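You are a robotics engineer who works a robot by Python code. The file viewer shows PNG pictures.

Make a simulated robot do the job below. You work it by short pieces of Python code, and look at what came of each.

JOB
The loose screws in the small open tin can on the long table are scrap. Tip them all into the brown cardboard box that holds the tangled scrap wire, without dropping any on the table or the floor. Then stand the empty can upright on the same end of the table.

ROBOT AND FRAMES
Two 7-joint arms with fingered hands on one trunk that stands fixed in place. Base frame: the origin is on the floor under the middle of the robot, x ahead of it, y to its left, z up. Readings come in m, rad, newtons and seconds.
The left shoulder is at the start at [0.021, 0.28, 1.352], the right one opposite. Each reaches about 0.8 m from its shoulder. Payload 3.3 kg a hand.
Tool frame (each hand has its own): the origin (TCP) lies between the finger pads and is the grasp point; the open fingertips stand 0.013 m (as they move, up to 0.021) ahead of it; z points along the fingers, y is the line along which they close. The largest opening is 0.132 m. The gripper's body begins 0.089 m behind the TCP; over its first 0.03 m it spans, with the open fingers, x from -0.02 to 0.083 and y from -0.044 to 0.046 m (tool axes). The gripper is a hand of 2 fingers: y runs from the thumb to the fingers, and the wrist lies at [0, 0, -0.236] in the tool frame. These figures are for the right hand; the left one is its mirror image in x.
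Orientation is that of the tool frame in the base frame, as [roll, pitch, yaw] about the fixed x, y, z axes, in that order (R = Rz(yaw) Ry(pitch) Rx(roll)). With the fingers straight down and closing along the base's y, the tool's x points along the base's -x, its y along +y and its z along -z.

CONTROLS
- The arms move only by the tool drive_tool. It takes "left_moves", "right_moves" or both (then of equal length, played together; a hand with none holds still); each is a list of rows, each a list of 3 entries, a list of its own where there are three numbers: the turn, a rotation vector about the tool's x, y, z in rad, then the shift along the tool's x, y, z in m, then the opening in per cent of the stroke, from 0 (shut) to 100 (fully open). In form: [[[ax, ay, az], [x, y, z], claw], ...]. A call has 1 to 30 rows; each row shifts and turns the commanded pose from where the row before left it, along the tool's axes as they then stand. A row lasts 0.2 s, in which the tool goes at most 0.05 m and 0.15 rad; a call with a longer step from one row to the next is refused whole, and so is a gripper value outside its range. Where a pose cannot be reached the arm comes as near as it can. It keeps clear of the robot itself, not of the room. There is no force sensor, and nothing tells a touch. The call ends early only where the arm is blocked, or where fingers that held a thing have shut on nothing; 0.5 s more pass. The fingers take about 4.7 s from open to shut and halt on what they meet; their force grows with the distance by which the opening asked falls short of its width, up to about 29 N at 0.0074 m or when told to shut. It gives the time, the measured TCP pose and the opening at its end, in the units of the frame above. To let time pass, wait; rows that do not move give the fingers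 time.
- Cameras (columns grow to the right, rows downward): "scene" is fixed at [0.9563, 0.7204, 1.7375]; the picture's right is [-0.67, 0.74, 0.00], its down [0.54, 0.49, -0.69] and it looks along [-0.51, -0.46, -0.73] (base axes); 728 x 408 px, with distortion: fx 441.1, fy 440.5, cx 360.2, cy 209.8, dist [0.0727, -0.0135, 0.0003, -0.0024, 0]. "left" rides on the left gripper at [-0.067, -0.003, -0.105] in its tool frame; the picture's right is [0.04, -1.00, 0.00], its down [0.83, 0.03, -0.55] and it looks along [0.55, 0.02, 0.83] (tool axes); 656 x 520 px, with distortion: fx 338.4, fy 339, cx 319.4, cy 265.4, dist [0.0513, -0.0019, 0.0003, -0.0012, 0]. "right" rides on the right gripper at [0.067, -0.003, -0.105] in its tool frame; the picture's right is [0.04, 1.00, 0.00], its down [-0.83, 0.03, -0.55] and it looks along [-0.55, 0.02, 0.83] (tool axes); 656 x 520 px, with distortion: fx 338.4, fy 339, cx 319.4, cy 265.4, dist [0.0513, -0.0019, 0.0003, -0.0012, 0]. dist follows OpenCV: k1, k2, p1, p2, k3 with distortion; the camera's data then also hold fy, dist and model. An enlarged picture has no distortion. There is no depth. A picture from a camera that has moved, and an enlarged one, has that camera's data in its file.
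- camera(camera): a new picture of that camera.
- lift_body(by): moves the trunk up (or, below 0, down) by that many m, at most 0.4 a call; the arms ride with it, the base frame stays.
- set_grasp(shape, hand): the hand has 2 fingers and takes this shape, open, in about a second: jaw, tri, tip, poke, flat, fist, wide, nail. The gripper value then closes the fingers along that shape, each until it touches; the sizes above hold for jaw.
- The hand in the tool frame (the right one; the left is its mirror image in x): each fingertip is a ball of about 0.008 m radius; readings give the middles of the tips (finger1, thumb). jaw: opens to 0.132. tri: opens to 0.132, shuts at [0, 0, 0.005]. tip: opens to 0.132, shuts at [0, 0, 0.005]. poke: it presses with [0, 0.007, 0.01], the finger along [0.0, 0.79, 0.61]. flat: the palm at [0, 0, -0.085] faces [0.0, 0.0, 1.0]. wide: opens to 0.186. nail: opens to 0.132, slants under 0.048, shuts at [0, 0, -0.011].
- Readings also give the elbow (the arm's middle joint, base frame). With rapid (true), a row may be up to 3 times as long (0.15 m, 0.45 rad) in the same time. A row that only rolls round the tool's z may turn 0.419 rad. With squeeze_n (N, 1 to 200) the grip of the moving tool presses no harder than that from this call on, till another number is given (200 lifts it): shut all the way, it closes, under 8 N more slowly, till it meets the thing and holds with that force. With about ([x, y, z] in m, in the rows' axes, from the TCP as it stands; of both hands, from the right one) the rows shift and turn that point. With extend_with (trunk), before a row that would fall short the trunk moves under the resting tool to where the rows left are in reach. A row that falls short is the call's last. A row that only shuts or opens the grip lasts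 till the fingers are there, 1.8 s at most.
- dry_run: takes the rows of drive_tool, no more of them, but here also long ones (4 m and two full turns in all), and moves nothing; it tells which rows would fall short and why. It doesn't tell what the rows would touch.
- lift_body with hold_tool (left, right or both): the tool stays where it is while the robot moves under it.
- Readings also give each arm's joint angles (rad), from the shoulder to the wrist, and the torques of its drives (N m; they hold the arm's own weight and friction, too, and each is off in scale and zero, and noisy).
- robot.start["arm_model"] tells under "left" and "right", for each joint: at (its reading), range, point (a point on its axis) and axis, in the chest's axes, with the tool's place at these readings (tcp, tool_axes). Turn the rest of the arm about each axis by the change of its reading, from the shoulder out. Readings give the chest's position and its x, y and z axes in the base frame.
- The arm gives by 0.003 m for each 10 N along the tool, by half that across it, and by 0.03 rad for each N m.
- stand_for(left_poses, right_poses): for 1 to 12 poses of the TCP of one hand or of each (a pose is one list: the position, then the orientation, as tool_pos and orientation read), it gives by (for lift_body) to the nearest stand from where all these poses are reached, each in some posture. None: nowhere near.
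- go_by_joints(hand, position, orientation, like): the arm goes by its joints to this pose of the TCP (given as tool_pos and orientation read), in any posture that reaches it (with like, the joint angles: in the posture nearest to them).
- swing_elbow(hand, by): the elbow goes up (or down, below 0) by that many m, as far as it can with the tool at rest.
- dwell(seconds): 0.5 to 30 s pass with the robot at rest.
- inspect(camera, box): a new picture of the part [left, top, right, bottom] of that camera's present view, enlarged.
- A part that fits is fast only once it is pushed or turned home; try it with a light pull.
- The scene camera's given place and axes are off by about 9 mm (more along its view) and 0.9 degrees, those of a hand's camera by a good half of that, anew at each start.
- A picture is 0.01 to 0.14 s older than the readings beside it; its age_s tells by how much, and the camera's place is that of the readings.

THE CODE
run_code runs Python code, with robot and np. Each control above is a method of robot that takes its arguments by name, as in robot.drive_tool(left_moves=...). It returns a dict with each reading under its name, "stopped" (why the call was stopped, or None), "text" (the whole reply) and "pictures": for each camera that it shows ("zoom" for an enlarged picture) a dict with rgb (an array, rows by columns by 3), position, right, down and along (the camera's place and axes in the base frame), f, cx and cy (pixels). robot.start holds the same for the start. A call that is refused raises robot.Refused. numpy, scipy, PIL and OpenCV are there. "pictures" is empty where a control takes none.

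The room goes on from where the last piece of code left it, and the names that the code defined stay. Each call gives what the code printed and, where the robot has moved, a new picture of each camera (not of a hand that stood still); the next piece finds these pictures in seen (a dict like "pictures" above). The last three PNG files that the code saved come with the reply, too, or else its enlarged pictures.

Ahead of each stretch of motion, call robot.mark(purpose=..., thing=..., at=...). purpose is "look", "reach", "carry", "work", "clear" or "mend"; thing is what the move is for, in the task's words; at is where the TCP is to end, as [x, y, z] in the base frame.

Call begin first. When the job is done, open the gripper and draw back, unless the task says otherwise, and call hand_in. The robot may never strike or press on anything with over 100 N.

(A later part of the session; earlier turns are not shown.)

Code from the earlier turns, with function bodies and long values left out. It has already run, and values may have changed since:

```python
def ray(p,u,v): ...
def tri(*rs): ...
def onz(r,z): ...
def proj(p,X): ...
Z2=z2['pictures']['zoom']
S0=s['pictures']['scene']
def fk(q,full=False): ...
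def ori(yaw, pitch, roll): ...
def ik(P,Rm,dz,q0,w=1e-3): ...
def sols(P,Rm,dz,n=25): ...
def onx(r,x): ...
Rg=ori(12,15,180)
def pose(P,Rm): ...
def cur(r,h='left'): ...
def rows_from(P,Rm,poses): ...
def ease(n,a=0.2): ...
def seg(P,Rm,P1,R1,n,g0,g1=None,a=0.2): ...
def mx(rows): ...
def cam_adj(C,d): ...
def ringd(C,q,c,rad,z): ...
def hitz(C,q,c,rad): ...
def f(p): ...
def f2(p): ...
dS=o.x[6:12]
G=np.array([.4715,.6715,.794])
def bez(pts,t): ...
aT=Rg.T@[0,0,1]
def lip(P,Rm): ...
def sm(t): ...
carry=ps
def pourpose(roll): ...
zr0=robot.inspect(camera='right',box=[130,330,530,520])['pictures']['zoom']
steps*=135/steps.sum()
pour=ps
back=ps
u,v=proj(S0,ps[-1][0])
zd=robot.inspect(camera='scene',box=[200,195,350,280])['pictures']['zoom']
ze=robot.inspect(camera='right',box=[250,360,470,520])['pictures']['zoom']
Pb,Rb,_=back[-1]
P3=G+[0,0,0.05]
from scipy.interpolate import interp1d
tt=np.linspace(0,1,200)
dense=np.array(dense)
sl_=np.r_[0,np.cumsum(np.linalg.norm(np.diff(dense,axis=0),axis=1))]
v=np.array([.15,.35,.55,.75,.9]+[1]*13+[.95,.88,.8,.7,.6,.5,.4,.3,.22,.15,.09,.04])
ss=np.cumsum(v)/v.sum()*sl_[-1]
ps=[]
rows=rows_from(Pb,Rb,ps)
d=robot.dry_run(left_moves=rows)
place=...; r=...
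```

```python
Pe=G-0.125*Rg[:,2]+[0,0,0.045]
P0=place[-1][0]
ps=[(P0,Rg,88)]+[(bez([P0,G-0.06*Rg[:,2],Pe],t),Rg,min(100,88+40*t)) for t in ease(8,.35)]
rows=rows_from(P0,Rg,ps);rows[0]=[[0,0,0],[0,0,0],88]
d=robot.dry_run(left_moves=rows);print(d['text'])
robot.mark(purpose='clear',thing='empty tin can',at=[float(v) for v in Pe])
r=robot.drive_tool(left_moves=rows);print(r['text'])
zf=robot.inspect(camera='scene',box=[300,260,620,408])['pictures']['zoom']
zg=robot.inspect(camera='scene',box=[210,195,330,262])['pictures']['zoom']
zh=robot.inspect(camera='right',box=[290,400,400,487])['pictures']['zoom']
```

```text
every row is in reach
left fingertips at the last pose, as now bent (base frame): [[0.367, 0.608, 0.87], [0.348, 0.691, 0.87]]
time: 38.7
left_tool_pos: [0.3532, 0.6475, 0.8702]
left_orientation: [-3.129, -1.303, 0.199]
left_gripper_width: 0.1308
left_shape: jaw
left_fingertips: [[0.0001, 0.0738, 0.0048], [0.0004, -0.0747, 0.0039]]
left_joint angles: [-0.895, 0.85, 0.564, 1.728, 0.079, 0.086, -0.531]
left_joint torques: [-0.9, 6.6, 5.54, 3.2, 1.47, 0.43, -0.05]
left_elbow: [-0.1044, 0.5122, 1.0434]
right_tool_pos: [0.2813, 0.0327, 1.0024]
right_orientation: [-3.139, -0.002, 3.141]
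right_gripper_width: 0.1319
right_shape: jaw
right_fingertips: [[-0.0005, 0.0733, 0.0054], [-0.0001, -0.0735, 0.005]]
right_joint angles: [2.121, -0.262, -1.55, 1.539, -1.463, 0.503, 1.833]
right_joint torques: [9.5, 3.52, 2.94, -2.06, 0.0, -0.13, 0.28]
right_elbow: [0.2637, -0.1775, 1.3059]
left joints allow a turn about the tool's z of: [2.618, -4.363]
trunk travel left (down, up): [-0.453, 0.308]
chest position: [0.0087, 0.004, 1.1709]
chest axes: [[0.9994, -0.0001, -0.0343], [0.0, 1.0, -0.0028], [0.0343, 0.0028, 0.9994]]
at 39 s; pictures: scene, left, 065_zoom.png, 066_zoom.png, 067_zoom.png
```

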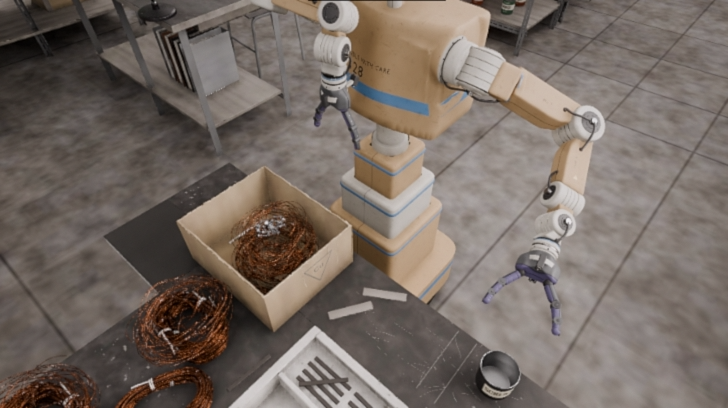

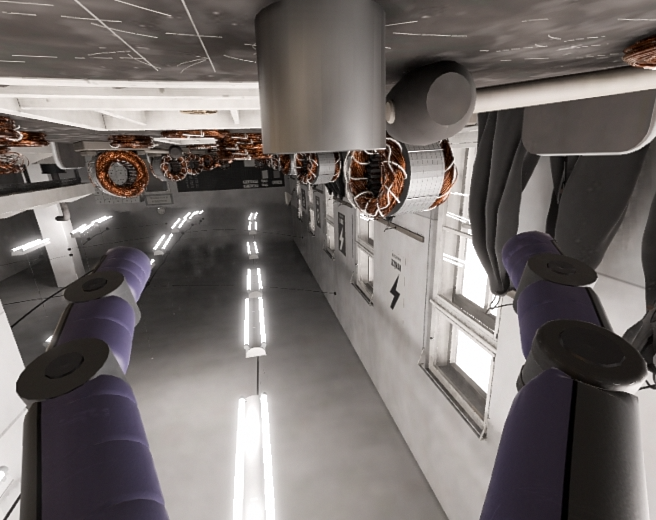

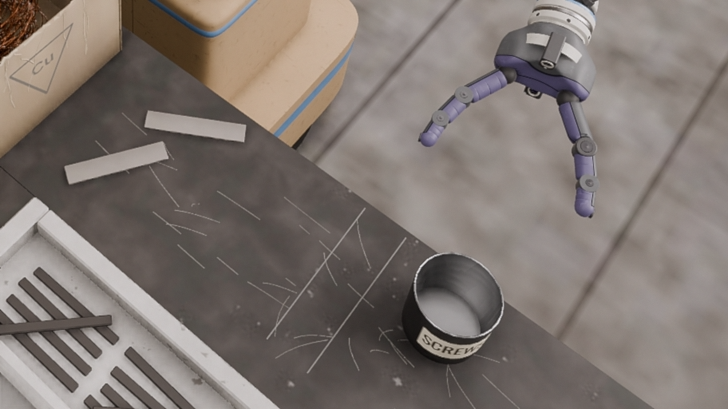

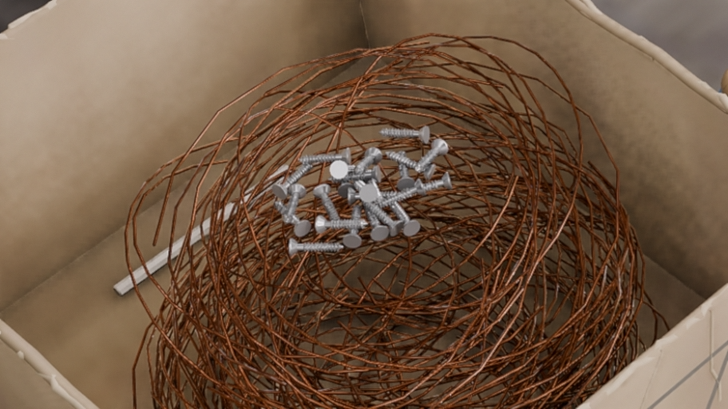

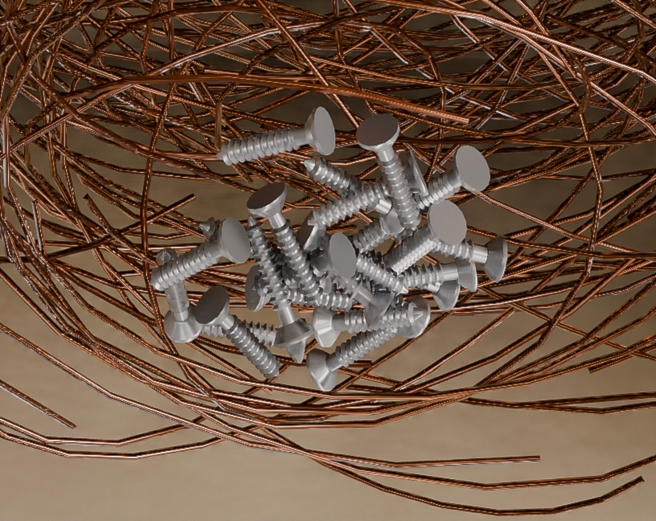

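```python
for a,b in [((424,134),(320,130)),((440,146),(378,132)),((339,169),(342,254)),((368,192),(447,222)),((294,246),(320,370))]:
    print('screw',*tri(ray(zg,*a),ray(zh,*b)))
for a,b in [((348,35),(20,246)),((165,153),(110,495))]:
    print('rim',*tri(ray(Z2,*a),ray(zr0,*b)))
za=robot.inspect(camera='scene',box=[90,150,330,285]);zb=robot.inspect(camera='scene',box=[110,250,420,408]);zc=robot.inspect(camera='right',box=[60,0,640,400])
```

```text
screw [0.5329 0.0674 0.9093] [0.0025, 0.0025]
screw [0.5328 0.0773 0.9094] [0.0024, 0.0024]
screw [0.5703 0.0685 0.9141] [0.0095, 0.0095]
screw [0.5678 0.0857 0.9103] [0.0113, 0.0113]
screw [0.608  0.0743 0.9097] [0.0015, 0.0015]
rim [ 0.4425 -0.1057  0.9183] [0.0027, 0.0027]
rim [ 0.7165 -0.101   0.9206] [0.0012, 0.0012]
at 39 s; pictures: 069_zoom.png, 070_zoom.png, 071_zoom.png
```

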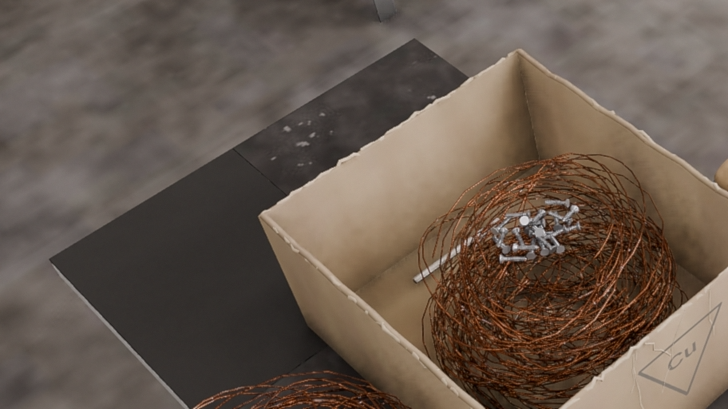

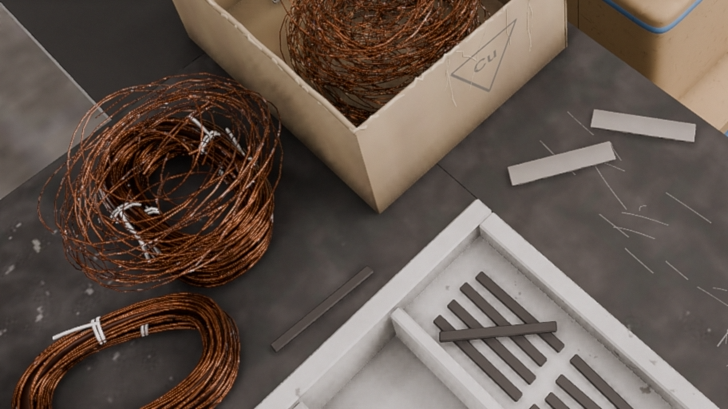

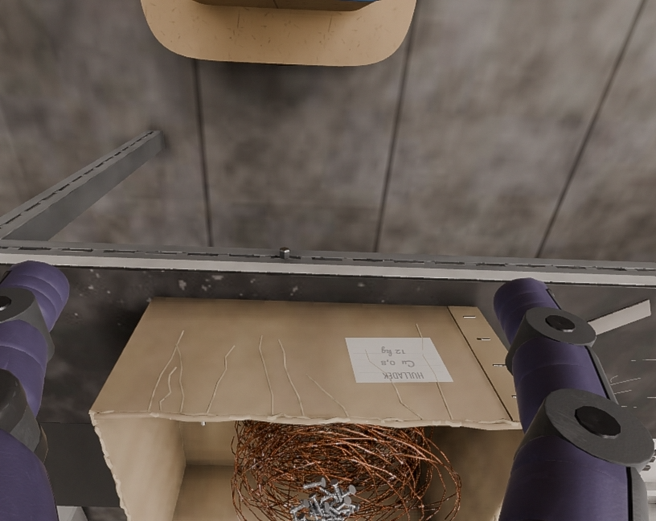

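Request:
hand_in()

```text
Handed in.
```

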